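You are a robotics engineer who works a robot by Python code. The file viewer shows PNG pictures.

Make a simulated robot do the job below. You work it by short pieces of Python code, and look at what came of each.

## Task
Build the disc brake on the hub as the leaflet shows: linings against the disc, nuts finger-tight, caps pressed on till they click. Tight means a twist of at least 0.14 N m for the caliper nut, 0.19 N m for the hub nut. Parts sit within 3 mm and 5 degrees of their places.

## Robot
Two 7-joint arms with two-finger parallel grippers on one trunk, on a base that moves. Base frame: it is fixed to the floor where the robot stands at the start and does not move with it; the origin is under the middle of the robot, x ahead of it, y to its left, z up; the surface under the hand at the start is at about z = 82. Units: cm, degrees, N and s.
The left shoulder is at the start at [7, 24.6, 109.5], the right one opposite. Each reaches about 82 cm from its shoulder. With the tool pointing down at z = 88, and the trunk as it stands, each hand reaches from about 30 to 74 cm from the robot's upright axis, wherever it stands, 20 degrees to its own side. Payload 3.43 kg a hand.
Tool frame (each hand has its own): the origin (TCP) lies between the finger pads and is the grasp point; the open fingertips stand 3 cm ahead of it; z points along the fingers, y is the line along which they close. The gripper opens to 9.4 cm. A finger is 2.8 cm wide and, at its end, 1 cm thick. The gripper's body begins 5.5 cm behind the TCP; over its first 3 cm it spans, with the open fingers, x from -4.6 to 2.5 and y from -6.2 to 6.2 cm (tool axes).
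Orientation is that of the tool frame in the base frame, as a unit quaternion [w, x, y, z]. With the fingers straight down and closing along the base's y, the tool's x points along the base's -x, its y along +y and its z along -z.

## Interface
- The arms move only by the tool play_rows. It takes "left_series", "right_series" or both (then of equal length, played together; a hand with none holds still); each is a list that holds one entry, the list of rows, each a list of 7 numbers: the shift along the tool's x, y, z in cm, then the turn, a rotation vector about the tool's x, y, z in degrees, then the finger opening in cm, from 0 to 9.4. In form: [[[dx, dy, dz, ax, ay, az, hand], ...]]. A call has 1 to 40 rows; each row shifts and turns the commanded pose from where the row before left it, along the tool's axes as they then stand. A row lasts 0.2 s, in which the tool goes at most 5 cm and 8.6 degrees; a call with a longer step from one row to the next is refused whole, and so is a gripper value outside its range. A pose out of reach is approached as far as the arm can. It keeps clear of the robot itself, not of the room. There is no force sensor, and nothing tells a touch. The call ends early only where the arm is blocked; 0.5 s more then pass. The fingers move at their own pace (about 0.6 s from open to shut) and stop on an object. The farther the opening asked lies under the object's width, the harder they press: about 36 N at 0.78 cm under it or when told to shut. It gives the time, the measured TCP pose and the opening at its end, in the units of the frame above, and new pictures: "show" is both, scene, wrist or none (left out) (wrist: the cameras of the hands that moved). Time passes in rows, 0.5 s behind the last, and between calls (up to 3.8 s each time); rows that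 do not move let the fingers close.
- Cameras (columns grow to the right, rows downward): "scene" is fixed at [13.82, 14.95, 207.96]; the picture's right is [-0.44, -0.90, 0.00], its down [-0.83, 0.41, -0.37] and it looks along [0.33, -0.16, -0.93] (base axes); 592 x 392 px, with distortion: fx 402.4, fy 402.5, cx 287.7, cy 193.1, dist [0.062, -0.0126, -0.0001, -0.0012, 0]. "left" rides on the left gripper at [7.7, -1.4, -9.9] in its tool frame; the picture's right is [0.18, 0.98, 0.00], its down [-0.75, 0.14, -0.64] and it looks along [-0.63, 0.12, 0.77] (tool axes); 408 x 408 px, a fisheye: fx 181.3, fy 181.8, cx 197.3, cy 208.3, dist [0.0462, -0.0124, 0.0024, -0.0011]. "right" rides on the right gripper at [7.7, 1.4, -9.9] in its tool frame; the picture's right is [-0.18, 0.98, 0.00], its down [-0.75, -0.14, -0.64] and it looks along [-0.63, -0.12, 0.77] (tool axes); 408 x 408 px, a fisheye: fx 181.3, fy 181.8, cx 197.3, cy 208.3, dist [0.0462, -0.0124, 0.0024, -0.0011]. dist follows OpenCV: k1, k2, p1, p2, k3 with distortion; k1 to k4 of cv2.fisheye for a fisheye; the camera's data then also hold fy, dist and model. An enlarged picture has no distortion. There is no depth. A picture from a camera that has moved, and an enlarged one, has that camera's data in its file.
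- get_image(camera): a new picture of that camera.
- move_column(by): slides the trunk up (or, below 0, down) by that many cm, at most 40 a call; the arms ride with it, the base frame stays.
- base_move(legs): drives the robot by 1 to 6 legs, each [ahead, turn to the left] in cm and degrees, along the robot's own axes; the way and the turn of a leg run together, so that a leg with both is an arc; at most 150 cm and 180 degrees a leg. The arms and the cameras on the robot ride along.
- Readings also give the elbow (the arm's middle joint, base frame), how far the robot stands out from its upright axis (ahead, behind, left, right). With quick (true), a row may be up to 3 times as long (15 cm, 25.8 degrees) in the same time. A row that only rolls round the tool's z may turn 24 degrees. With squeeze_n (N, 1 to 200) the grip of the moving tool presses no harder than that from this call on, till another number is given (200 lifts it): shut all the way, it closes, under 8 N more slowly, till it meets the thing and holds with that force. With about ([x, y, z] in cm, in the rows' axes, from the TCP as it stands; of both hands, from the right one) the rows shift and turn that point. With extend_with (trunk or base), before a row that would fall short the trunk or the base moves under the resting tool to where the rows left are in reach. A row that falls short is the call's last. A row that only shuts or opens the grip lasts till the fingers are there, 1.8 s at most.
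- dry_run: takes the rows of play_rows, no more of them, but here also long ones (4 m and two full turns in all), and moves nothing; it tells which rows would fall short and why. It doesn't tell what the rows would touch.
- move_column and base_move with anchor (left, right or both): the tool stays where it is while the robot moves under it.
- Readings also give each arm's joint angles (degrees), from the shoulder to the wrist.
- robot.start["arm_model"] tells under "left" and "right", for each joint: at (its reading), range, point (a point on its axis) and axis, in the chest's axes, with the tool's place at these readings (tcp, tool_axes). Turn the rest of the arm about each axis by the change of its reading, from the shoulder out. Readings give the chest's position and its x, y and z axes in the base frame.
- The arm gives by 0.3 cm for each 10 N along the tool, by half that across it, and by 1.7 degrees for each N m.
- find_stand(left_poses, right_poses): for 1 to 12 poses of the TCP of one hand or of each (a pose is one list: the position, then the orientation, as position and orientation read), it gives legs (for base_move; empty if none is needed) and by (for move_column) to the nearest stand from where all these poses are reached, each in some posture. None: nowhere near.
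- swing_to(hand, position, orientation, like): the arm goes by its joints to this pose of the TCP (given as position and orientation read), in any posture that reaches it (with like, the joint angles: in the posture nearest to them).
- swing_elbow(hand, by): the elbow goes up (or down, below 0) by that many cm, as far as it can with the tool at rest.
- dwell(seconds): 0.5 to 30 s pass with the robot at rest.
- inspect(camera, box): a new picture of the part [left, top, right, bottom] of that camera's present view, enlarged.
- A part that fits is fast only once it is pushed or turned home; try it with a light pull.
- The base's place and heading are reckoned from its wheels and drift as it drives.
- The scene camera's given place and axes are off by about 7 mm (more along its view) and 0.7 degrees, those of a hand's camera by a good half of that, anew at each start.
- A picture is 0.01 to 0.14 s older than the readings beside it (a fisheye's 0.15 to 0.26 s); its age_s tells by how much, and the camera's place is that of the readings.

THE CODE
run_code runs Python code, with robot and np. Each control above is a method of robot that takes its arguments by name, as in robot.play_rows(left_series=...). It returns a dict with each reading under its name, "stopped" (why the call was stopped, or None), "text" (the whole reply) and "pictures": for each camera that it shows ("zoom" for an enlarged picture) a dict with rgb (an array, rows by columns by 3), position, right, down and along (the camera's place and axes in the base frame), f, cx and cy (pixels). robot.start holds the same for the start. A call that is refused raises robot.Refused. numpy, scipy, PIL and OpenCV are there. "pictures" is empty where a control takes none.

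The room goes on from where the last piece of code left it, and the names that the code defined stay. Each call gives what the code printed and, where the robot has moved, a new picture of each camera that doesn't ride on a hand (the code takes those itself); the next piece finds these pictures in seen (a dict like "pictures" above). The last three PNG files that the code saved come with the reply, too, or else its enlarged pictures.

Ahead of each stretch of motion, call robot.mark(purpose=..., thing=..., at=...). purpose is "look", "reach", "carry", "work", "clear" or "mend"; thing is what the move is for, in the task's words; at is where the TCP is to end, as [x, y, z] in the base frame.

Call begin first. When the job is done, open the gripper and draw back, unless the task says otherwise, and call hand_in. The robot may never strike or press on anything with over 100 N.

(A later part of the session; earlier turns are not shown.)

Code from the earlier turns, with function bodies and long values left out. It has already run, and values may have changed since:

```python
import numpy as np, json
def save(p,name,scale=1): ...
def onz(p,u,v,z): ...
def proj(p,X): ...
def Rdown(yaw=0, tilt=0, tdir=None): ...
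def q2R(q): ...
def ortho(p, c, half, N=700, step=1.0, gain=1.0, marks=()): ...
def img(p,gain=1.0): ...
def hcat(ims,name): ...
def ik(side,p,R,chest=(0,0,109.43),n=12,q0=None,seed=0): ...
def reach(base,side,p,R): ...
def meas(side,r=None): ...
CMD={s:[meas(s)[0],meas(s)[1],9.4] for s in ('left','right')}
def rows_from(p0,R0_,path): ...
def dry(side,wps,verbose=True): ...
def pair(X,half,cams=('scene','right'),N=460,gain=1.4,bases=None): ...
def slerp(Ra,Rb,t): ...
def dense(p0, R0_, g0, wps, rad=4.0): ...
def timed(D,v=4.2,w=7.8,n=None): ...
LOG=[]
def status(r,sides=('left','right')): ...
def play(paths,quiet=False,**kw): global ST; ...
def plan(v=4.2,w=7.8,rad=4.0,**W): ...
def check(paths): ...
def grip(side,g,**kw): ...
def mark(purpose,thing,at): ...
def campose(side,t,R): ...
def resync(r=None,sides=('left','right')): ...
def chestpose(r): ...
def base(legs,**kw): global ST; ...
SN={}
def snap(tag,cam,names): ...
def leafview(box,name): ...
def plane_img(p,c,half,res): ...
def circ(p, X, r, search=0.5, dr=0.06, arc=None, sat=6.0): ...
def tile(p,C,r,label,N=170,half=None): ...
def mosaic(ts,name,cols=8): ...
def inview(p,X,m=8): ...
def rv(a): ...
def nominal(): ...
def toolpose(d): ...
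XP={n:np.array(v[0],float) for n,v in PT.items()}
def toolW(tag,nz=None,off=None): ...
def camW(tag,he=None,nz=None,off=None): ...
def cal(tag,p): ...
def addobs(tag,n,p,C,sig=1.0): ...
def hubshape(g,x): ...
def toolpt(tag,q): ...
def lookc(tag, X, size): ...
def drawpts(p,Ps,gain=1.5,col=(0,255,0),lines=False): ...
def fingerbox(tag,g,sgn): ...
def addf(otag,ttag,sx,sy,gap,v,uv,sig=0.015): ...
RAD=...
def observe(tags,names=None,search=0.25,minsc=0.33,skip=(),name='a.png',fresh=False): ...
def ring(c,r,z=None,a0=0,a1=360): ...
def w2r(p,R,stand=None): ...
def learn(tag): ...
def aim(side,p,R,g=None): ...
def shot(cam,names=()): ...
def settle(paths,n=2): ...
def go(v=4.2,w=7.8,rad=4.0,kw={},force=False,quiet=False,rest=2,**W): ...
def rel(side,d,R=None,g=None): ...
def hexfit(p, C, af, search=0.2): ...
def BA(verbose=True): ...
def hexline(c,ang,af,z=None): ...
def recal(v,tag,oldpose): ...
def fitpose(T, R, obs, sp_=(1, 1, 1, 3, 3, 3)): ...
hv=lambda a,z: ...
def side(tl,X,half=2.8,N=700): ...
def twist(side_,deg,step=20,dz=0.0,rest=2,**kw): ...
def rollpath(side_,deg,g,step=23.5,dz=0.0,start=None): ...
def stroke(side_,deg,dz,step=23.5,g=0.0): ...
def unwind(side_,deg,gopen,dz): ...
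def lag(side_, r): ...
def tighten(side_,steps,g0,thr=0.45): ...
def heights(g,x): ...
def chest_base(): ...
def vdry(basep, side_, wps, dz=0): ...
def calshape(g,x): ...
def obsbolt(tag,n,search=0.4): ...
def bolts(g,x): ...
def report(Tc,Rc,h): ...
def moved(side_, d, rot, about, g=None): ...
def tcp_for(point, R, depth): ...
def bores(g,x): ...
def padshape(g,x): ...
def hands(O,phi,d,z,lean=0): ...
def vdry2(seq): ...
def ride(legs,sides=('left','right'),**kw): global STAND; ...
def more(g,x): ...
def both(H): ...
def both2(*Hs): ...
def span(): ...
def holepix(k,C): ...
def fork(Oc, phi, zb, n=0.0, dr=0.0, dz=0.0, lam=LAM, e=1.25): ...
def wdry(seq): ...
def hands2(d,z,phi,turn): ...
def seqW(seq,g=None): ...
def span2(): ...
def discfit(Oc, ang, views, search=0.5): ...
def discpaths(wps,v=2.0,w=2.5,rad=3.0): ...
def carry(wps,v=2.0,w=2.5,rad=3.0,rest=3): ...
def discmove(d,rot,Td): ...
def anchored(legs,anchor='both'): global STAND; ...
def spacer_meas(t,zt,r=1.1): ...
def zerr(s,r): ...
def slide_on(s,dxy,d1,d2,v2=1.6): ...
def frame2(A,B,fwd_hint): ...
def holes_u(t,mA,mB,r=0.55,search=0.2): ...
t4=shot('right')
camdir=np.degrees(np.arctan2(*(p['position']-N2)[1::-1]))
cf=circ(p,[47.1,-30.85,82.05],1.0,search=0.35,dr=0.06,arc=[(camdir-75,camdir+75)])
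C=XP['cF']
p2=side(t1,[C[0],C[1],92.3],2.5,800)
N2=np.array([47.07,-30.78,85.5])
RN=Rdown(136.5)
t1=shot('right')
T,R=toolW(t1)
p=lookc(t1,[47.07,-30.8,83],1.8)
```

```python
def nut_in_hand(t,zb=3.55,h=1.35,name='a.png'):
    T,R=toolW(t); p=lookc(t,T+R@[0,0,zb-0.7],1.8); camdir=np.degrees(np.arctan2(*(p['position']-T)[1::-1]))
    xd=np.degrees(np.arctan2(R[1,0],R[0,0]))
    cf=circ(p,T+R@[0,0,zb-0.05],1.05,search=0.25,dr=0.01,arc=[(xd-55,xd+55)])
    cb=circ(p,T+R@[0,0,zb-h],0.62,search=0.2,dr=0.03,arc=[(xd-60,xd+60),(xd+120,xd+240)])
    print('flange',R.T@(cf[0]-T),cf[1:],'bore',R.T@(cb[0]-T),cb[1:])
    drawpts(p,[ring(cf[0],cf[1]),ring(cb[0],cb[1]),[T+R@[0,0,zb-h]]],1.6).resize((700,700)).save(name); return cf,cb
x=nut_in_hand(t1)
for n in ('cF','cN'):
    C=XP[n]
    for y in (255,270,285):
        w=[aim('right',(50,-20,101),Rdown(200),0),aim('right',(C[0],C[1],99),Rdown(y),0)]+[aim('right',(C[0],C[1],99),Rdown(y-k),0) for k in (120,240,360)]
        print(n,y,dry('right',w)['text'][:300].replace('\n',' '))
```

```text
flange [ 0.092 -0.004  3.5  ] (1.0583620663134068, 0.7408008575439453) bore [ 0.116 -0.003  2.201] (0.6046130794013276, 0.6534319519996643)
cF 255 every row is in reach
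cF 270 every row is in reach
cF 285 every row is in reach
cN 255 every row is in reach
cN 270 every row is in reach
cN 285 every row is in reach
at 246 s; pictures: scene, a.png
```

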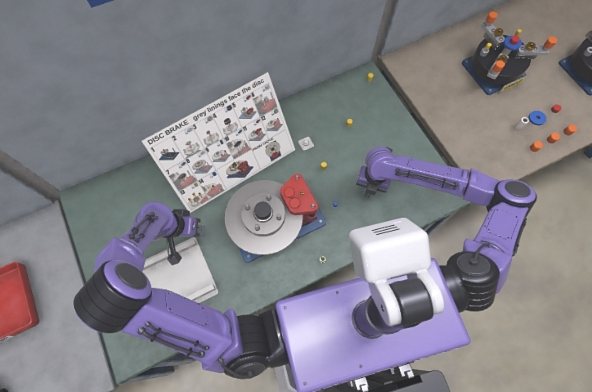

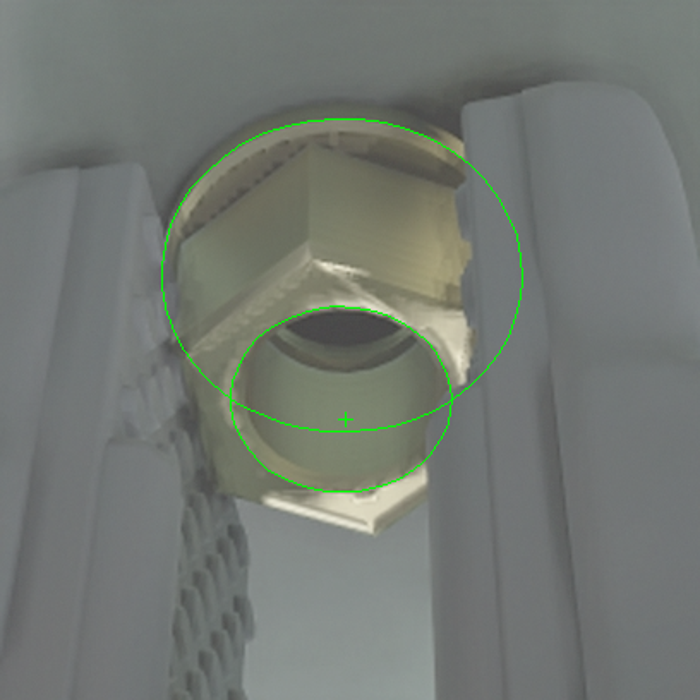

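```python
C=XP['cF']; RW=Rdown(270); Th=np.array([C[0],C[1],100.2])-RW@[0.06,0,0]
mark('carry','caliper nut',Th-[0,0,0.9])
r=go(v=4.2,w=8.4,rest=3,rad=3.5,right=[aim('right',(48,-29,95),Rdown(175),0),aim('right',(C[0]-1.5,C[1]-4,101.3),Rdown(250),0),aim('right',Th,RW,0)])
t2=shot('right'); tl=shot('left')
observe([t2],['wFR','wNR','wFL','wNL','blue','yel3','cN'],fresh=True,search=0.3,name='c.png')
observe([tl],['wNR','wFR','wNL','wFL'],fresh=True,search=0.35,name='d.png'); BA(0)
T,R=toolW(t2); print(T,np.degrees(np.arcsin(R[:2,2])))
cf,cb=nut_in_hand(t2); print(cf[0],cb[0],C)
p=side(tl,[C[0],C[1],96.8],2.2,700); drawpts(p,[ring(cf[0],1.05),ring(C,.375),ring(C,.65,95.06)],1.8).save('b.png')
```

```text
right at [ 57.36  -9.27 100.34] err [ 0.125  0.141 -0.092] rot [0.13 0.01 0.09] gap 1.59 q [70.2, 11.0, 112.4, 83.5, -63.5, -132.8, -166.5]
t 250.6 stopped None chest [7.59, -0.62, 120.6]
R113 tool [ 57.295  -9.107 100.306] tilt [ 0.03 -0.08]
L114 tool [54.985 24.526 97.121] tilt [  0.15 -20.06]
[ 57.351  -9.109 100.358] [ 0.063 -0.13 ]
flange [ 0.073 -0.013  3.5  ] (1.0054256523276925, 0.6445292830467224) bore [ 0.177 -0.09   2.199] (0.6462435383521031, 0.6461336016654968)
[57.341 -9.044 96.858] [57.263 -8.936 98.158] [57.426 -9.255 96.124]
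at 251 s; pictures: scene, d.png, a.png, b.png
```

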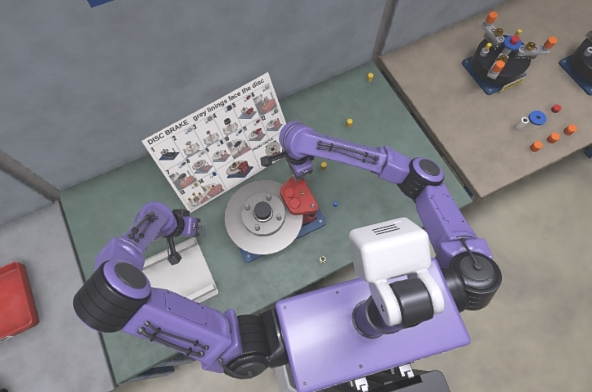

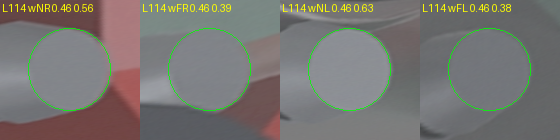

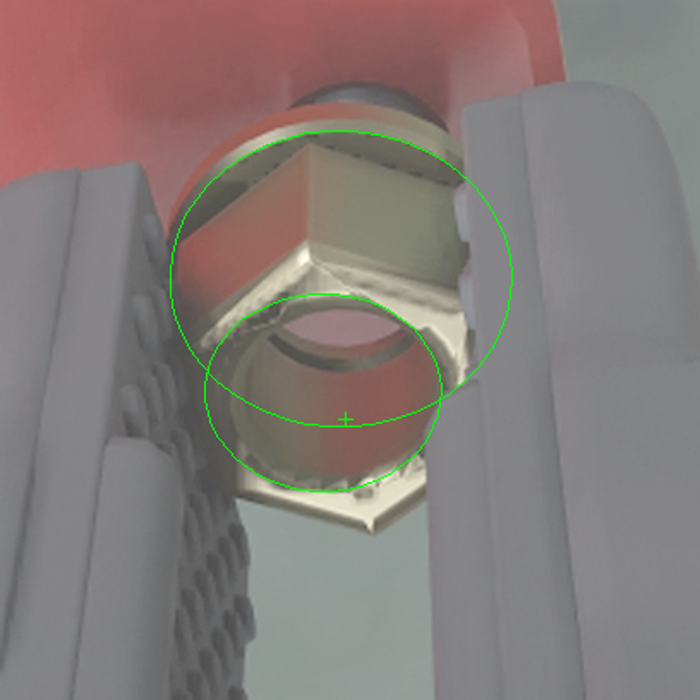

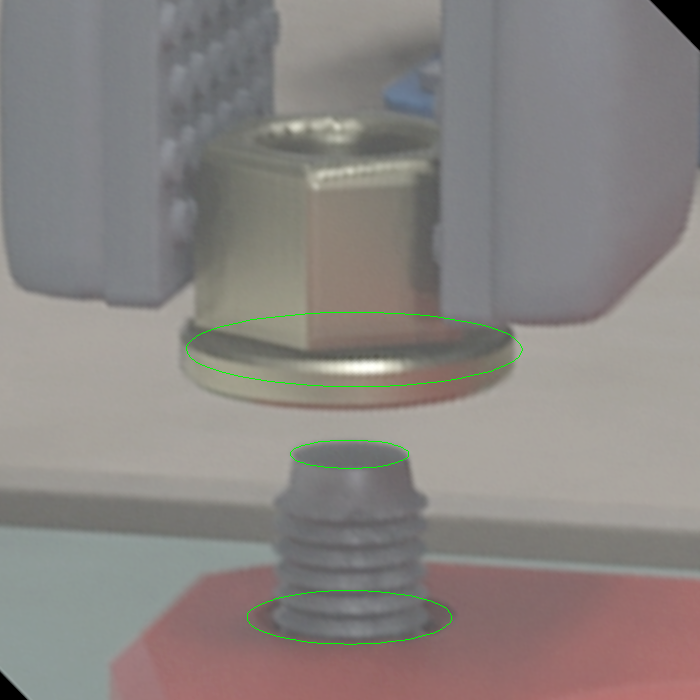

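```python
r=go(v=0.35,rest=3,rad=0.2,right=[rel('right',[0.05,-0.16,-0.35]),rel('right',[0.05,-0.16,-1.15])])
def nutview(C,zs=(95.06,),name='b.png',half=2.0):
    tl=shot('left'); observe([tl],['wNR','wFR','wNL','wFL'],fresh=True,search=0.35,name='d.png'); BA(0)
    p=side(tl,[C[0],C[1],96.0],half,700); drawpts(p,[ring(C,1.05,z) for z in zs],1.8).save(name); return tl
t3=shot('right'); observe([t3],['wFR','wNR','wFL','wNL','blue','yel3','cN'],fresh=True,search=0.3,name='c.png')
tl=nutview(C,(95.06,95.72)); print(toolW(t3)[0]); x=nut_in_hand(t3)
```

```text
right at [57.48 -9.52 99.21] err [ 0.195  0.051 -0.072] rot [ 0.05 -0.07  0.09] gap 1.59 q [69.0, 11.5, 112.2, 83.5, -65.5, -131.5, -167.9]
t 252.3 stopped None chest [7.56, -0.66, 120.6]
R115 tool [57.435 -9.408 99.271] tilt [ 0.14 -0.17]
L116 tool [54.972 24.5   97.136] tilt [  0.2  -20.06]
[57.414 -9.428 99.272]
flange [0.215 0.016 3.499] (1.0464377842442667, 0.6811607480049133) bore [ 0.178 -0.095  2.199] (0.6466775257862385, 0.6369871497154236)
at 252 s; pictures: scene, d.png, b.png, a.png
```

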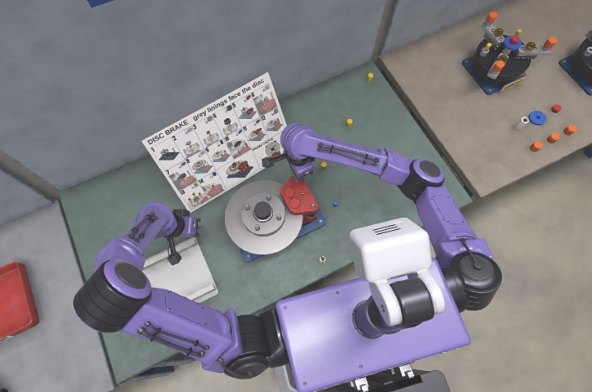

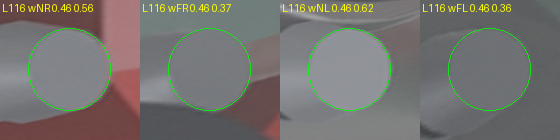

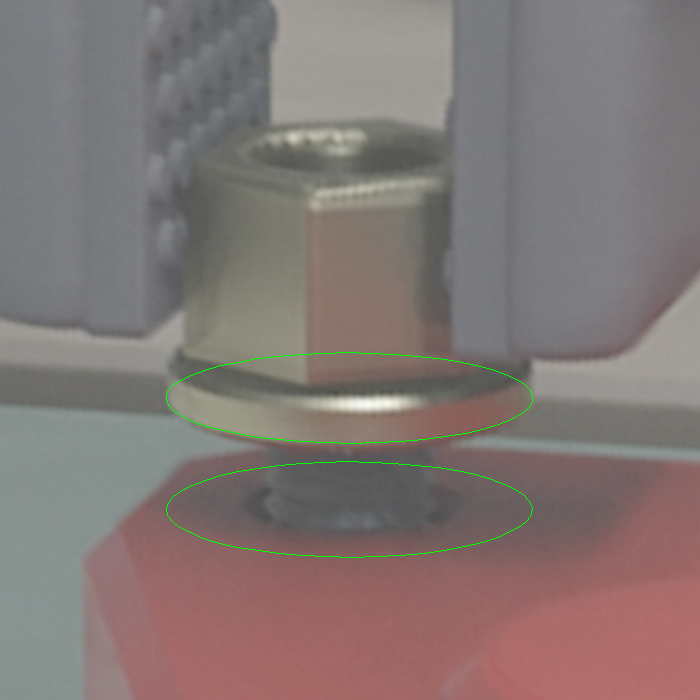

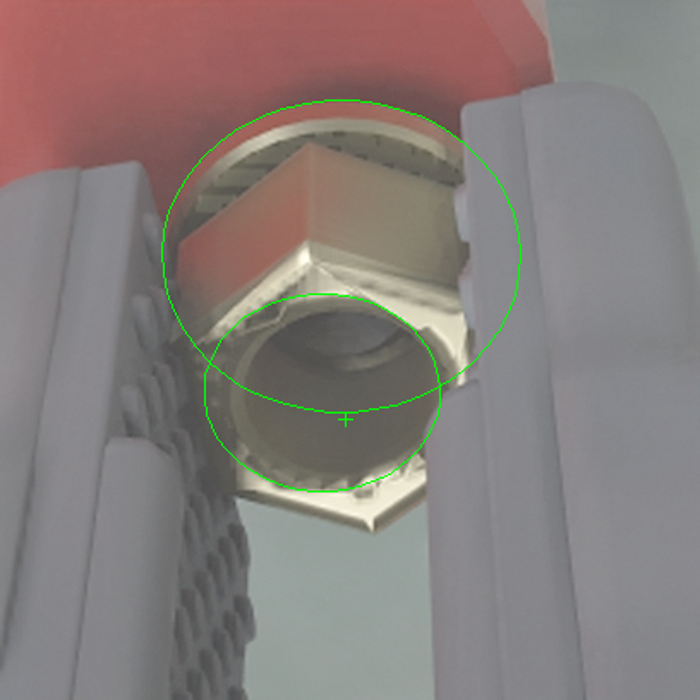

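```python
def eroll(s,deg,g,off,dz=0.0,step=23.0,start=None,pre=0.0):
    p,R,_=start or CMD[s]; n=int(np.ceil(abs(deg)/step)); off=np.array(off,float); c=p+R@off; out=[]
    for i in range(n):
        Q=R@rv([0,0,deg*(i+1)/n]); out.append((c-Q@off+[0,0,dz*(i+1)/n+pre*min(1,(i+1)/2)],Q,g))
    return out
mark('work','caliper nut',(C[0],C[1],98.65))
pa=eroll('right',360,0.0,[0.16,0,0],dz=-0.15,pre=-0.15)
print(check({'right':pa})['text'])
r=play(settle({'right':pa},1))
t3=shot('right'); observe([t3],['wFR','wNR','wFL','wNL','blue','yel3','cN'],fresh=True,search=0.3,name='c.png')
tl=nutview(C,(95.06,95.55)); print(toolW(t3)[0]); x=nut_in_hand(t3)
```

```text
every row is in reach
right at [57.45 -9.73 99.17] err [ 0.165 -0.159  0.188] rot [ 0.37  0.09 -0.24] gap 1.59 q [115.4, 5.8, 54.4, 83.4, -36.5, -75.4, 162.3]
t 256.2 stopped None chest [7.43, -0.59, 120.42]
R117 tool [57.417 -9.488 99.147] tilt [0.   0.11]
L118 tool [54.9   24.526 97.163] tilt [  0.2  -20.03]
[57.403 -9.489 99.158]
flange [ 0.107 -0.007  3.5  ] (1.0490154721368816, 0.6923668384552002) bore [ 0.15  -0.065  2.2  ] (0.6431285214310513, 0.6145735383033752)
at 256 s; pictures: scene, d.png, b.png, a.png
```

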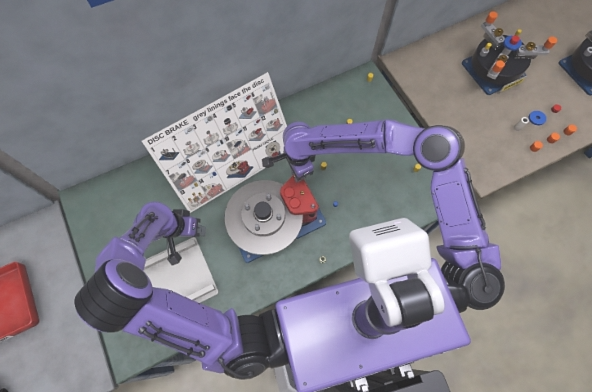

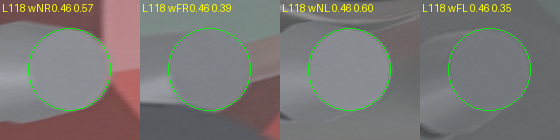

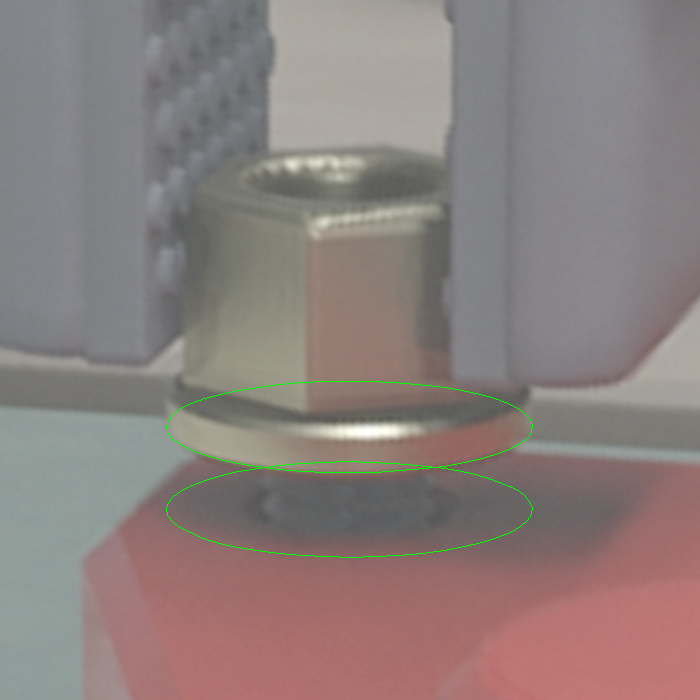

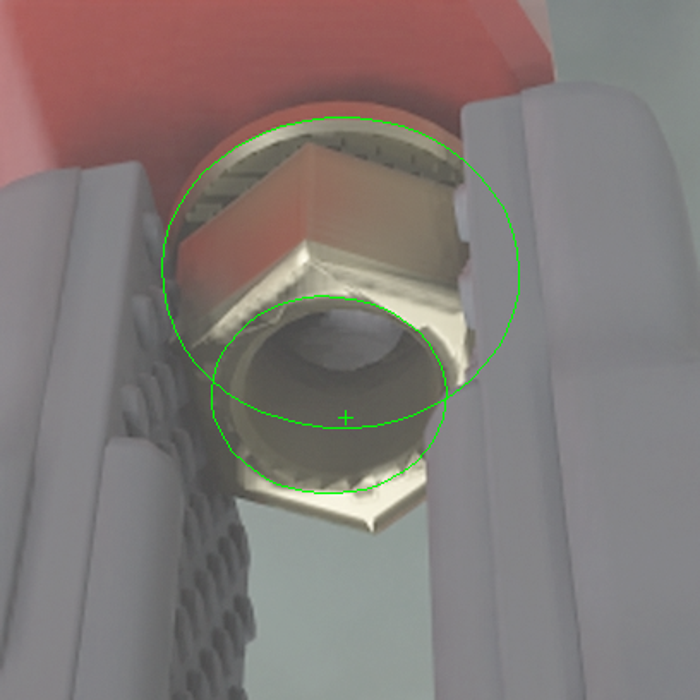

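```python
def unwind2(s,deg,gopen,d):
    p,R,_=CMD[s]; n=int(np.ceil(abs(deg)/23.0)); d=np.array(d,float)
    pa=[(p,R,gopen)]+[(p+d*min(1,(i+1)/3),R@rv([0,0,-deg*(i+1)/n]),gopen) for i in range(n)]
    return pa+[pa[-1]]
def cycle(s,d,deg=360,dz=-0.155,gopen=2.8,udeg=360):
    r=play({s:unwind2(s,udeg,gopen,d)},quiet=True); e=meas(s,r)[0]-CMD[s][0]
    if r['stopped']: return r
    r=play({s:stroke(s,deg,dz,step=23.0)}); print('  err before closing',e.round(2)); return r
r=cycle('right',[0,0.17,0.15])
t3=shot('right'); x=nut_in_hand(t3); print(toolW(t3)[0])
tl=nutview(C,(95.06,95.38))
```

```text
right at [57.46 -9.39 98.8 ] err [ 0.175  0.011 -0.177] rot [0.21 0.25 0.01] gap 1.6 q [116.7, 4.1, 52.2, 83.2, -34.6, -73.4, 160.5]
t 264.9 stopped None chest [7.53, -0.56, 120.45]
  err before closing [-0.    0.12 -0.19]
R119 tool [57.447 -9.226 98.75 ] tilt [-0.13  0.05]
flange [-0.146  0.001  3.5  ] (1.0458592882645155, 0.6284571290016174) bore [-0.202 -0.12   2.2  ] (0.6515274722237556, 0.601304292678833)
[57.447 -9.226 98.75 ]
L120 tool [55.017 24.543 97.178] tilt [  0.16 -20.  ]
at 265 s; pictures: scene, a.png, d.png, b.png
```

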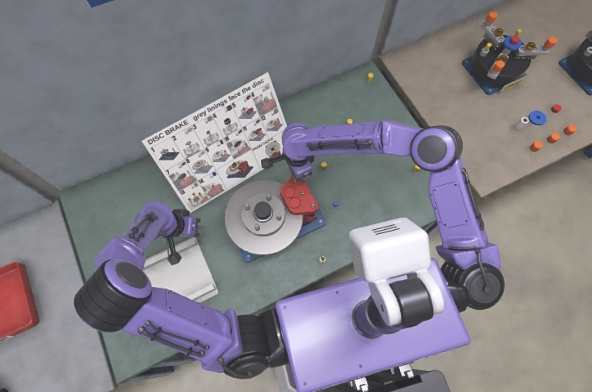

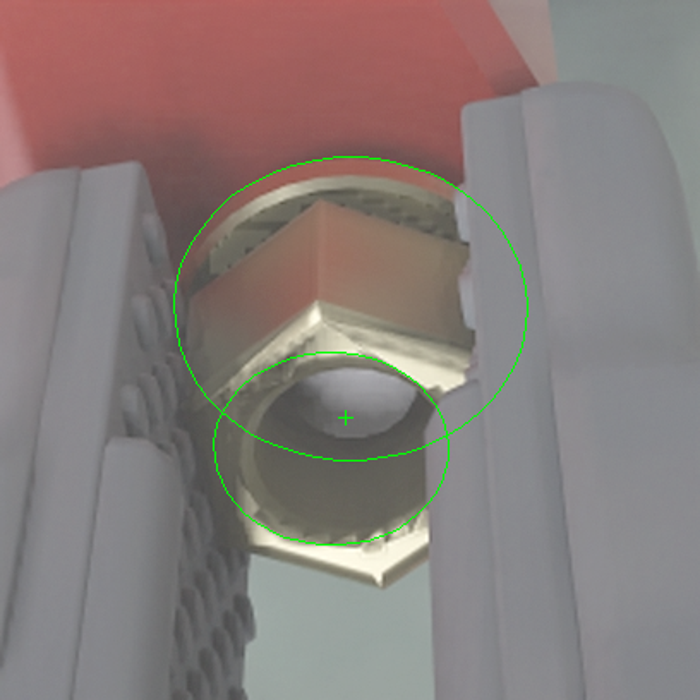

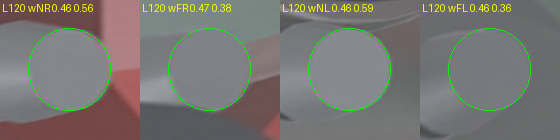

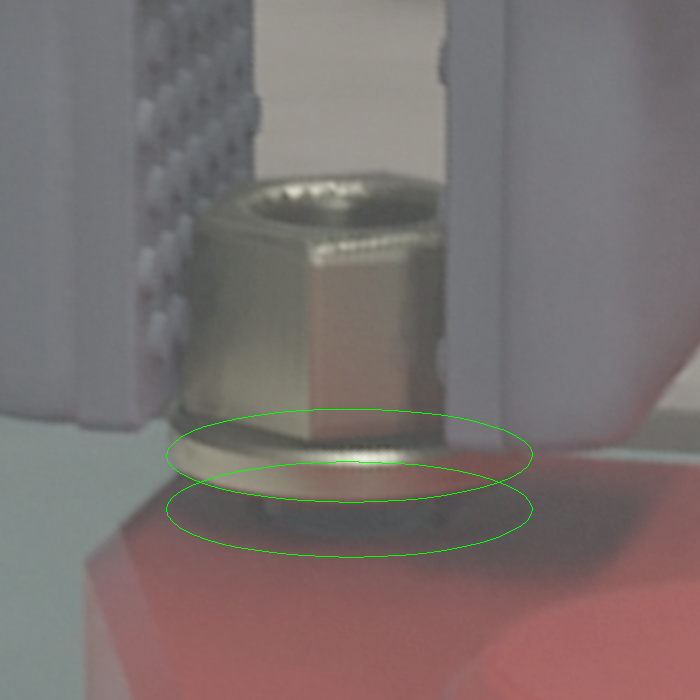

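```python
r=cycle('right',[0,-0.04,0.2])
t3=shot('right'); x=nut_in_hand(t3); print(toolW(t3)[0], lag('right',r))
tl=nutview(C,(95.06,95.22))
```

```text
right at [57.46 -9.31 98.99] err [ 0.175  0.131 -0.032] rot [ 0.13  0.01 -0.24] gap 1.6 q [118.1, 3.6, 50.9, 83.5, -33.3, -72.4, 159.8]
t 273.7 stopped None chest [7.66, -0.48, 120.41]
  err before closing [ 0.17 -0.03 -0.08]
R121 tool [57.431 -9.161 98.961] tilt [ 0.07 -0.09]
flange [-0.075  0.008  3.5  ] (1.0532628125891645, 0.6522011160850525) bore [-0.055  0.048  2.2  ] (0.5941802534830184, 0.6475316882133484)
[57.431 -9.161 98.961] [-0.24, -0.35]
L122 tool [55.013 24.588 97.169] tilt [  0.08 -20.07]
at 274 s; pictures: scene, a.png, d.png, b.png
```

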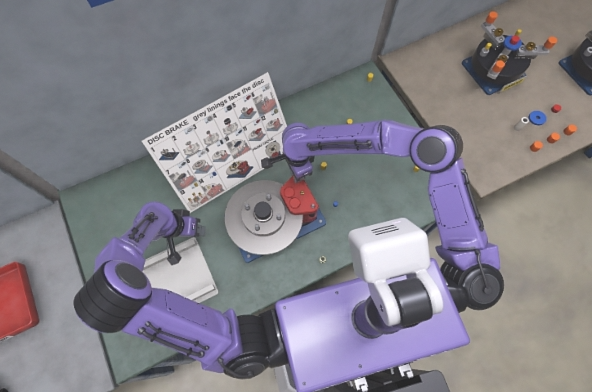

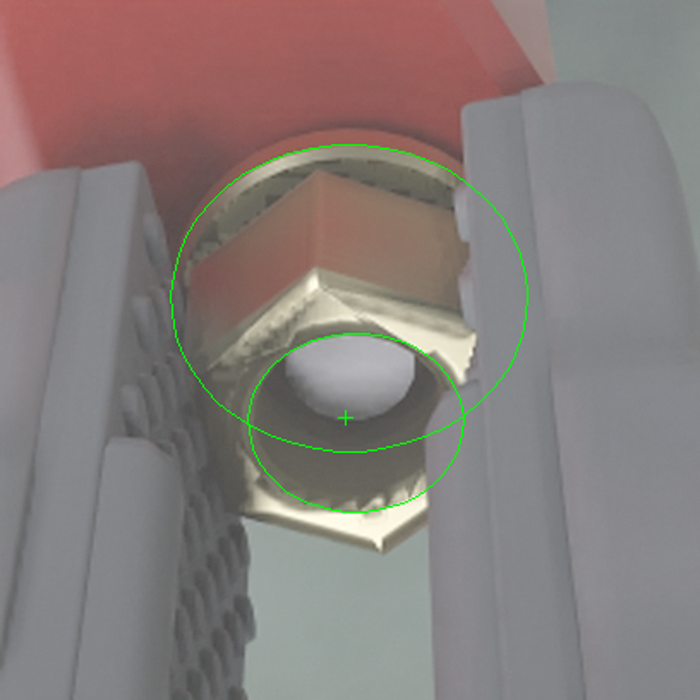

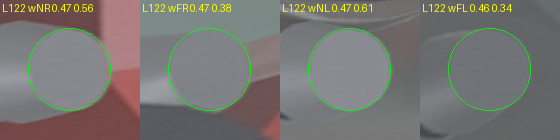

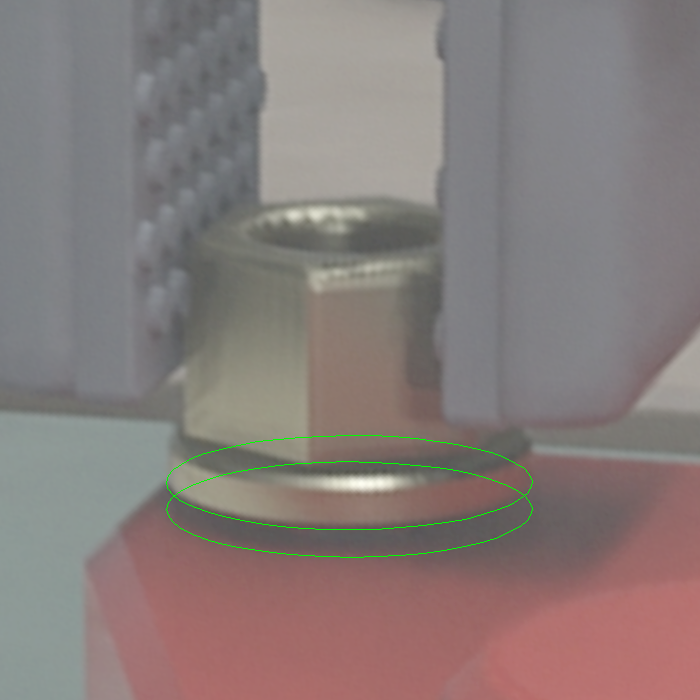

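```python
r=cycle('right',[0,-0.03,0.0],deg=300,dz=-0.125,udeg=300)
print(lag('right',r))
tl=nutview(C,(95.06,),half=1.5)
p=side(tl,[C[0],C[1],95.3],1.5,700); img(p,2.0).save('a.png')
```

```text
right at [57.38 -9.46 98.71] err [ 0.095  0.011 -0.187] rot [ 0.29  0.01 -0.24] gap 1.64 q [118.2, 3.0, 50.0, 83.3, -32.5, -71.5, 158.9]
t 281.5 stopped None chest [7.64, -0.63, 120.57]
  err before closing [0.13 0.08 0.05]
[-0.24, -0.24]
L123 tool [55.014 24.522 97.177] tilt [  0.14 -20.05]
at 281 s; pictures: scene, d.png, b.png, a.png
```

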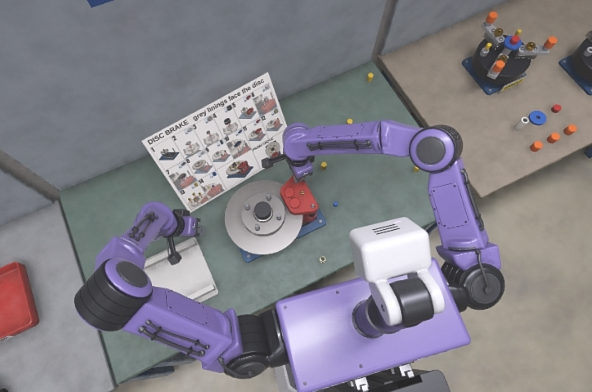

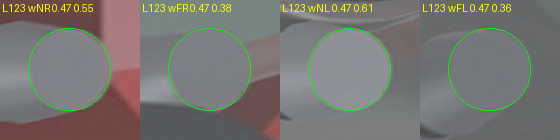

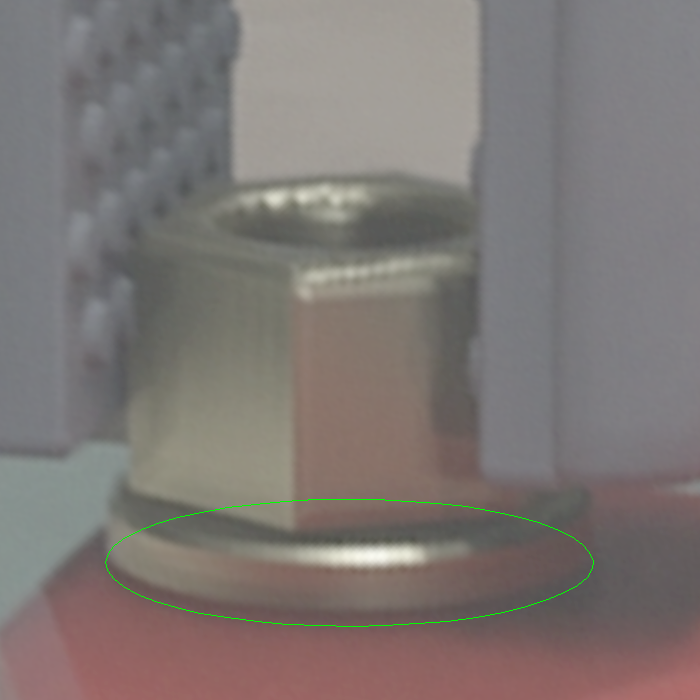

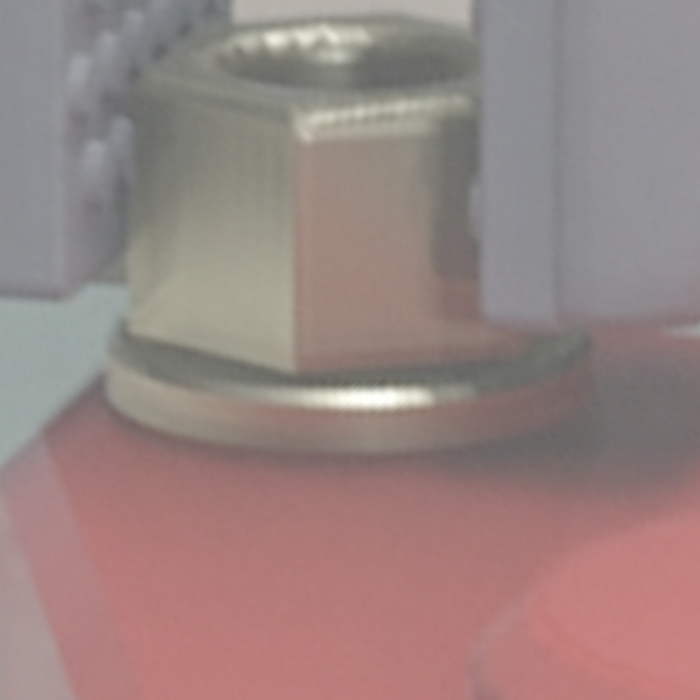

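```python
for r_ in LOG:
    if 'right_position' not in r_: continue
    p_=np.array(r_['right_position']); 
    if np.hypot(p_[0]-52.2,p_[1]-4.7)<0.8 and r_['right_finger_gap']<3.2:
        R_=q2R(r_['right_orientation']); print(r_.get('clock'),p_,r_['right_finger_gap'],round(float(np.degrees(np.arctan2(-R_[1,0],-R_[0,0]))),2))
```

```text
25.1 [52.27  4.69 99.72] 2.35 -125.08
26.6 [52.21  4.63 98.65] 2.35 -125.23
28.6 [52.3   4.73 98.63] 2.35 90.32
30.4 [52.36  4.63 98.54] 2.35 -29.8
39.5 [52.31  4.71 98.19] 2.36 -90.0
48.1 [52.35  4.66 98.31] 2.32 -90.0
56.4 [52.29  4.6  98.18] 2.32 -75.05
60.3 [52.31  4.58 98.16] 2.34 165.18
61.5 [52.29  4.56 98.14] 2.34 120.25
62.4 [52.3   4.68 98.19] 2.37 91.3
at 281 s; pictures: none, as the robot has not moved
```

```python
r=play({'right':unwind2('right',240,2.8,[0,0.0,0.05])},quiet=True)
r=grip('right',0.0); print('base lag',lag('right',r))
ok=tighten('right',[40,25,20,20,20,20,20,20],1.62,thr=0.35); print(ok)
t3=shot('right'); x=nut_in_hand(t3)
tl=nutview(C,(95.06,),half=1.5)
```

```text
right at [57.39 -9.43 98.74] err [ 0.105  0.041 -0.207] rot [0.24 0.2  0.23] gap 1.63 q [85.3, 14.5, 91.5, 83.0, -59.2, -109.3, -57.4]
t 285.3 stopped None chest [7.59, -0.61, 120.51]
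base lag [0.23, 0.3]
0 40 lag [-0.12, -0.11] gap 1.63 q7 -19.9 None
1 25 lag [0.3, 0.2] gap 1.63 q7 2.9 None
2 20 lag [0.75, 0.75] gap 1.64 q7 20.9 None
True
R124 tool [57.395 -9.311 98.76 ] tilt [ 0.01 -0.08]
flange [-0.048  0.007  3.5  ] (1.049369917327421, 0.6765497326850891) bore [-0.037  0.017  2.2  ] (0.591697691912852, 0.5552594065666199)
L125 tool [55.024 24.567 97.17 ] tilt [  0.16 -20.01]
at 289 s; pictures: scene, a.png, d.png, b.png
```

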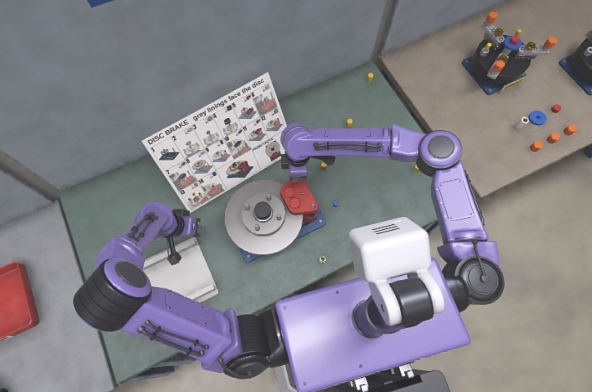

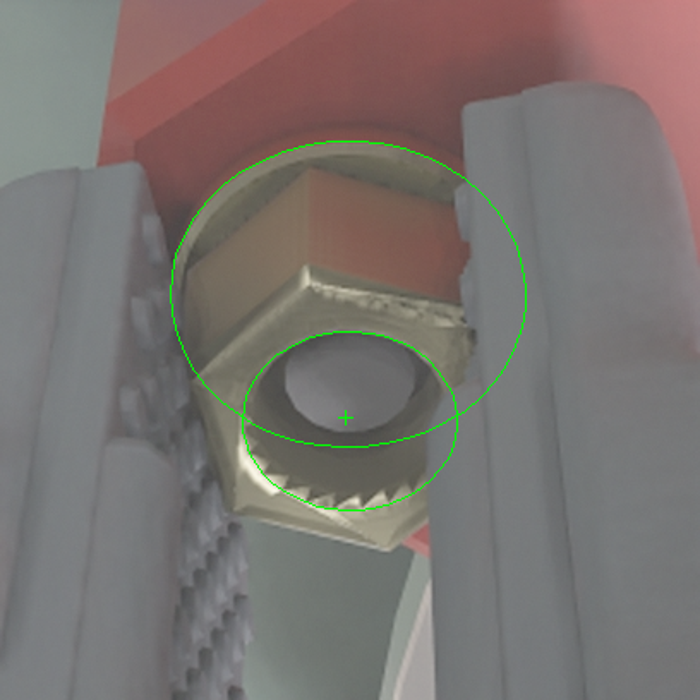

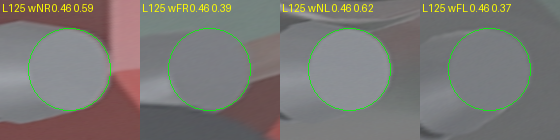

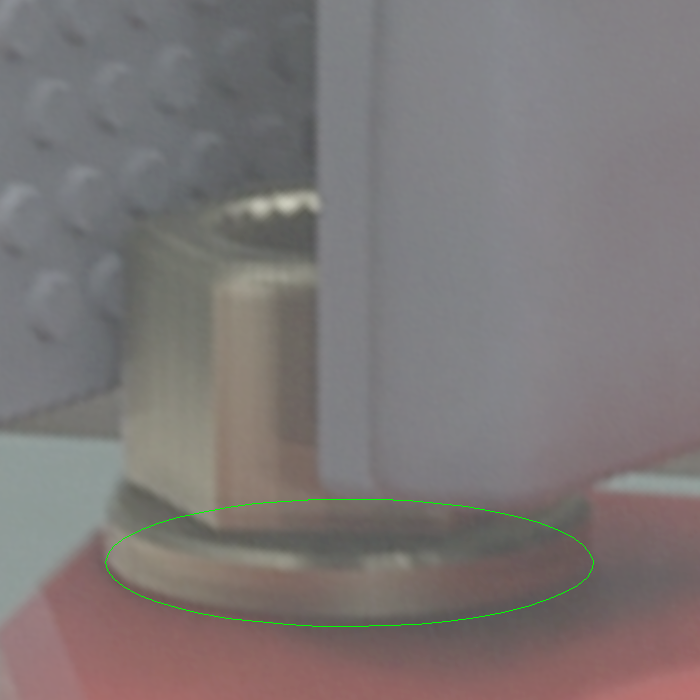

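```python
mark('clear','caliper nut',(C[0],C[1],102))
r=grip('right',3.0); print('lag released',lag('right',r))
t4=shot('right'); observe([t4],['wFR','wNR','wFL','wNL','blue','yel3','cN'],fresh=True,search=0.3,name='c.png'); BA(0); learn(t4)
RAD.pop('cF',None)
N1=np.array([33.7,-6.5,83.37]); RN=Rdown(90)
mark('reach','caliper nut',(33.7,-6.5,85.5))
r=go(v=4.2,rest=3,rad=3,right=[rel('right',[0,0,4.0],g=3.0),aim('right',(38,-8,101),Rdown(88),3.0),aim('right',(33.7,-6.5,93),RN,3.0),aim('right',(33.7,-6.5,87.8),RN,3.0)])
t1=shot('right'); observe([t1],['blue'],fresh=True,search=0.3,name='c.png'); tb=obsbolt(t1,'boltN'); BA(0)
T,R=toolW(t1); print(T)
p=lookc(t1,N1,1.8); ortho(p,N1,1.6,600,step=0.5,gain=1.5).save('a.png'); save(SN[t1]['full'],'b.png',2)
```

```text
right at [57.35 -9.45 98.86] err [ 0.065  0.021 -0.087] rot [0.15 0.19 0.09] gap 3.04 q [96.3, 13.8, 77.9, 83.5, -53.4, -96.4, 21.6]
t 290.1 stopped None chest [7.6, -0.64, 120.68]
lag released [0.09, 0.12]
R126 tool [57.311 -9.287 98.884] tilt [-0.09 -0.15]
track err right [ 0.173  0.041 -0.072] [0.062 0.142 0.075]
right at [33.59 -6.57 87.63] err [ 0.027  0.041 -0.242] rot [ 0.22  0.3  -0.09] gap 3.04 q [87.4, 19.0, 66.4, 126.4, -82.1, -85.5, 34.6]
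t 292.9 stopped None chest [7.56, -0.56, 120.31]
R127 tool [33.59  -6.486 87.701] tilt [-0.13  0.09]
R127 boltN [0.073 0.038 0.   ] 0.87 0.37
[33.562 -6.509 87.672]
at 293 s; pictures: scene, c.png, a.png, b.png
```

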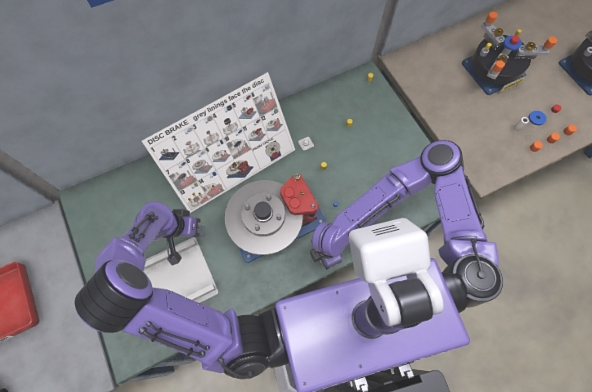

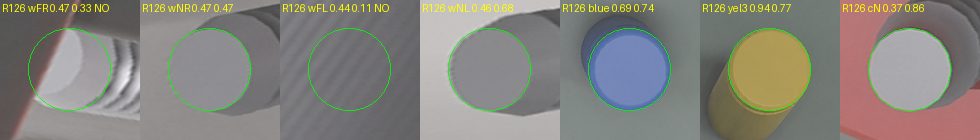

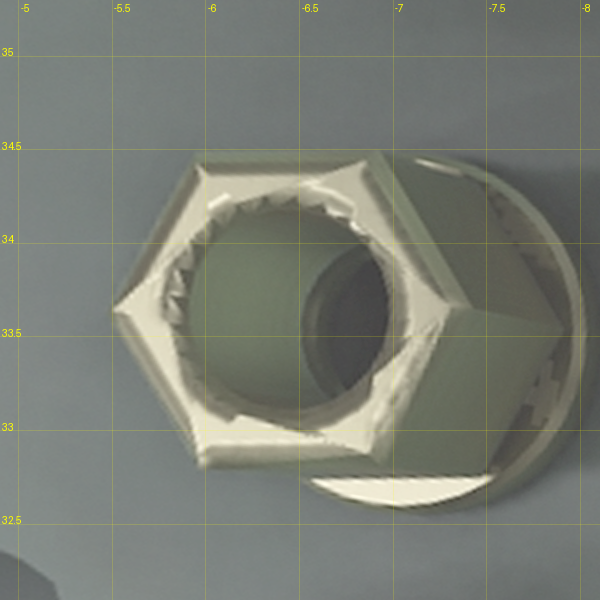

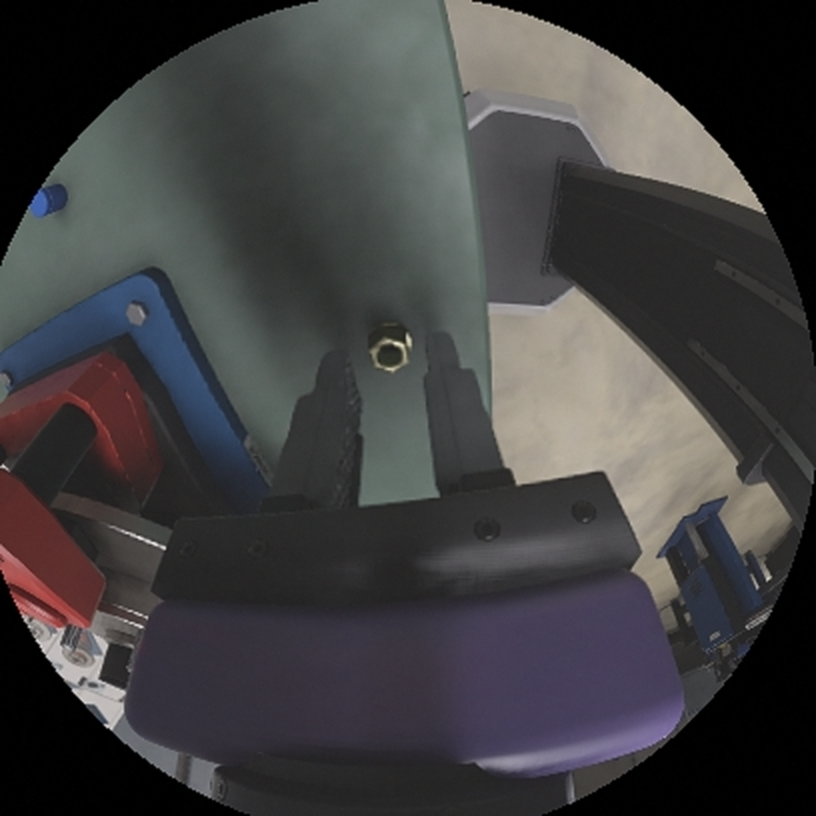

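```python
learn(t1)
N1=np.array([33.66,-6.465,85.52]); RN=Rdown(90.5)
r=go(v=1.2,rest=1,rad=0.5,right=[aim('right',N1+[0,0,1.0],RN,3.0),aim('right',N1,RN,3.0)])
C=XP['cN']; RW=Rdown(270); Th=np.array([C[0],C[1],100.2])
mark('carry','caliper nut',Th-[0,0,0.9])
r=grip('right',0.0)
if 1.5<r['right_finger_gap']<1.72:
    r=go(v=4.2,w=8.4,rest=3,rad=3.5,right=[aim('right',(34.5,-7,97),Rdown(135),0),aim('right',(C[0]-4,C[1]-0.5,101.3),Rdown(235),0),aim('right',Th,RW,0)])
    t2=shot('right'); tl=shot('left')
    observe([t2],['wFR','wNR','wFL','wNL','blue','yel3'],fresh=True,search=0.3,name='c.png')
    observe([tl],['wNR','wFR','wNL','wFL'],fresh=True,search=0.35,name='d.png'); BA(0)
    T,R=toolW(t2); print(T,np.degrees(np.arcsin(R[:2,2])))
    cf,cb=nut_in_hand(t2); print(cf[0],cb[0],C)
    p=side(tl,[C[0],C[1],96.8],2.2,700); drawpts(p,[ring(T+R@[0,0,3.55],1.05),ring(C,.375),ring(C,.65,95.06)],1.8).save('b.png')
```

```text
track err right [ 0.037  0.034 -0.201] [ 0.159  0.286 -0.155]
right at [33.79 -6.56 85.58] err [ 0.129  0.007 -0.141] rot [0.08 0.21 0.16] gap 3.04 q [85.4, 18.0, 64.4, 124.1, -85.8, -83.8, 33.2]
t 294.1 stopped None chest [7.57, -0.57, 120.31]
right at [33.8  -6.55 85.56] err [ 0.139  0.017 -0.161] rot [0.08 0.21 0.16] gap 1.58 q [85.4, 17.9, 64.4, 124.1, -85.7, -83.8, 33.2]
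t 294.7 stopped None chest [7.56, -0.57, 120.31]
right at [ 47.18  -9.44 100.36] err [ 0.161 -0.043 -0.041] rot [-0.08  0.21 -0.16] gap 1.58 q [76.0, 23.6, 101.5, 109.6, -57.1, -124.0, -154.0]
t 300.0 stopped None chest [7.57, -0.58, 120.35]
R128 tool [ 47.13   -9.319 100.326] tilt [ 0.06 -0.2 ]
L129 tool [54.996 24.542 97.184] tilt [  0.08 -20.04]
[ 47.088  -9.259 100.3  ] [ 0.03  -0.163]
flange [0.038 0.018 3.5  ] (1.0421394431211435, 0.716693103313446) bore [-0.07  -0.006  2.2  ] (0.5949958038138387, 0.4534059762954712)
[47.108 -9.231 96.8  ] [47.084 -9.336 98.1  ] [47.026 -9.257 96.137]
at 300 s; pictures: scene, d.png, a.png, b.png
```

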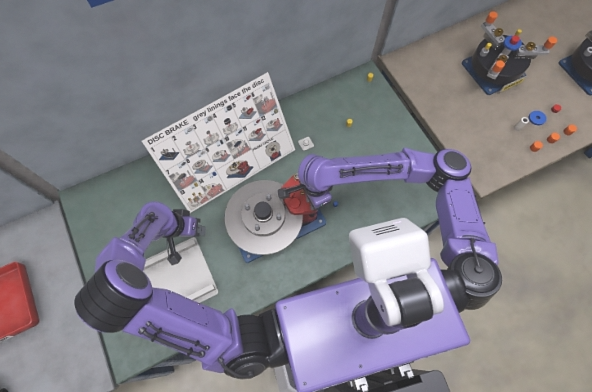

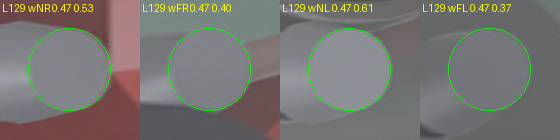

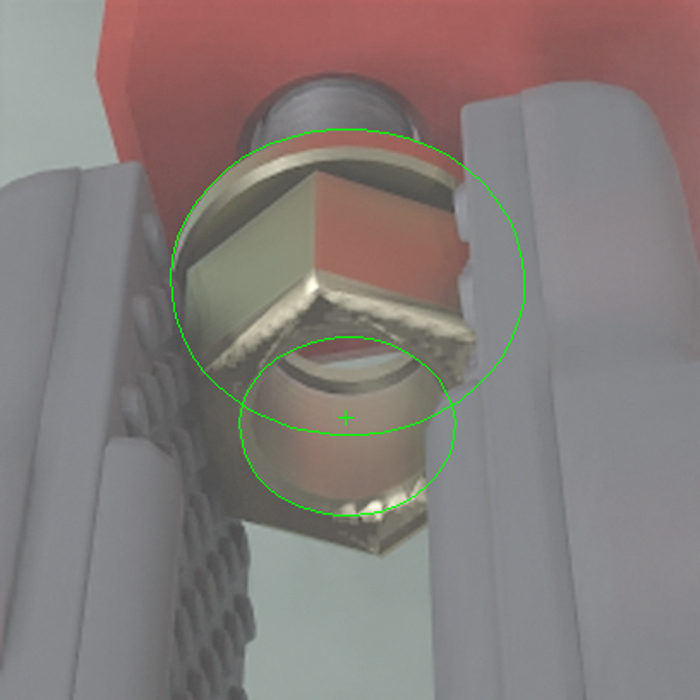

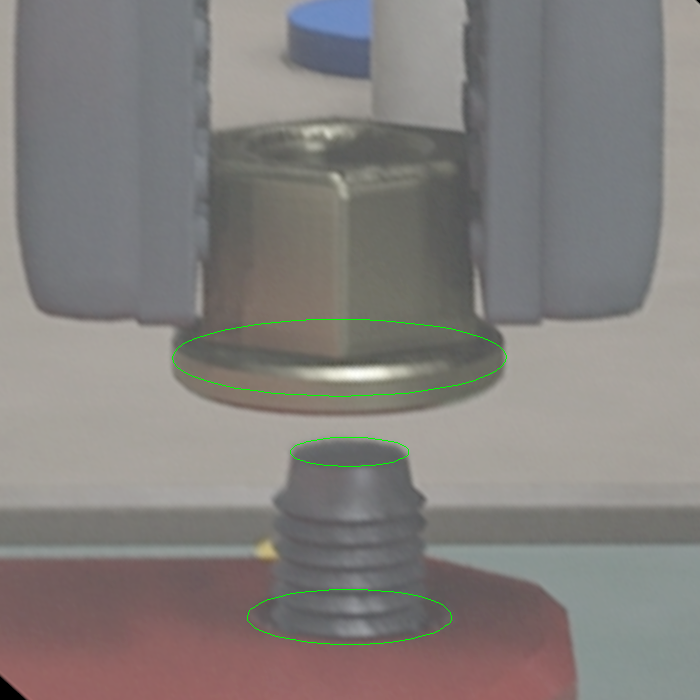

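```python
r=go(v=0.35,rest=0,rad=0.2,right=[rel('right',[-0.065,0.02,-0.3]),rel('right',[-0.065,0.02,-1.02])])
print(meas('right')[0][2])
if meas('right')[0][2]<99.5:
    mark('work','caliper nut',(C[0],C[1],98.7))
    r=play(settle({'right':eroll('right',360,0.0,[0,0,0],dz=-0.15,pre=-0.12)},1))
t3=shot('right'); observe([t3],['wFR','wNR','wFL','wNL','blue','yel3'],fresh=True,search=0.3,name='c.png')
tl=nutview(C,(95.06,95.53)); print(toolW(t3)[0]); x=nut_in_hand(t3)
```

```text
right at [47.03 -9.41 99.26] err [ 0.076 -0.033 -0.121] rot [ 0.08  0.37 -0.16] gap 1.58 q [74.9, 23.7, 101.1, 109.6, -58.9, -123.2, -154.5]
t 301.2 stopped None chest [7.6, -0.59, 120.35]
99.26
right at [47.1  -9.33 99.15] err [0.146 0.047 0.039] rot [ 0.08  0.2  -0.32] gap 1.58 q [135.6, 2.5, 43.9, 109.5, -30.7, -53.9, 161.5]
t 305.1 stopped None chest [7.46, -0.67, 120.5]
R130 tool [47.046 -9.243 99.222] tilt [ 0.07 -0.1 ]
L131 tool [54.986 24.471 97.278] tilt [  0.24 -19.99]
[46.943 -9.221 99.18 ]
flange [0.04  0.016 3.5  ] (1.0429844985747243, 0.7139980792999268) bore [-0.016  0.007  2.2  ] (0.6353753669584583, 0.5892770886421204)
at 305 s; pictures: scene, d.png, b.png, a.png
```

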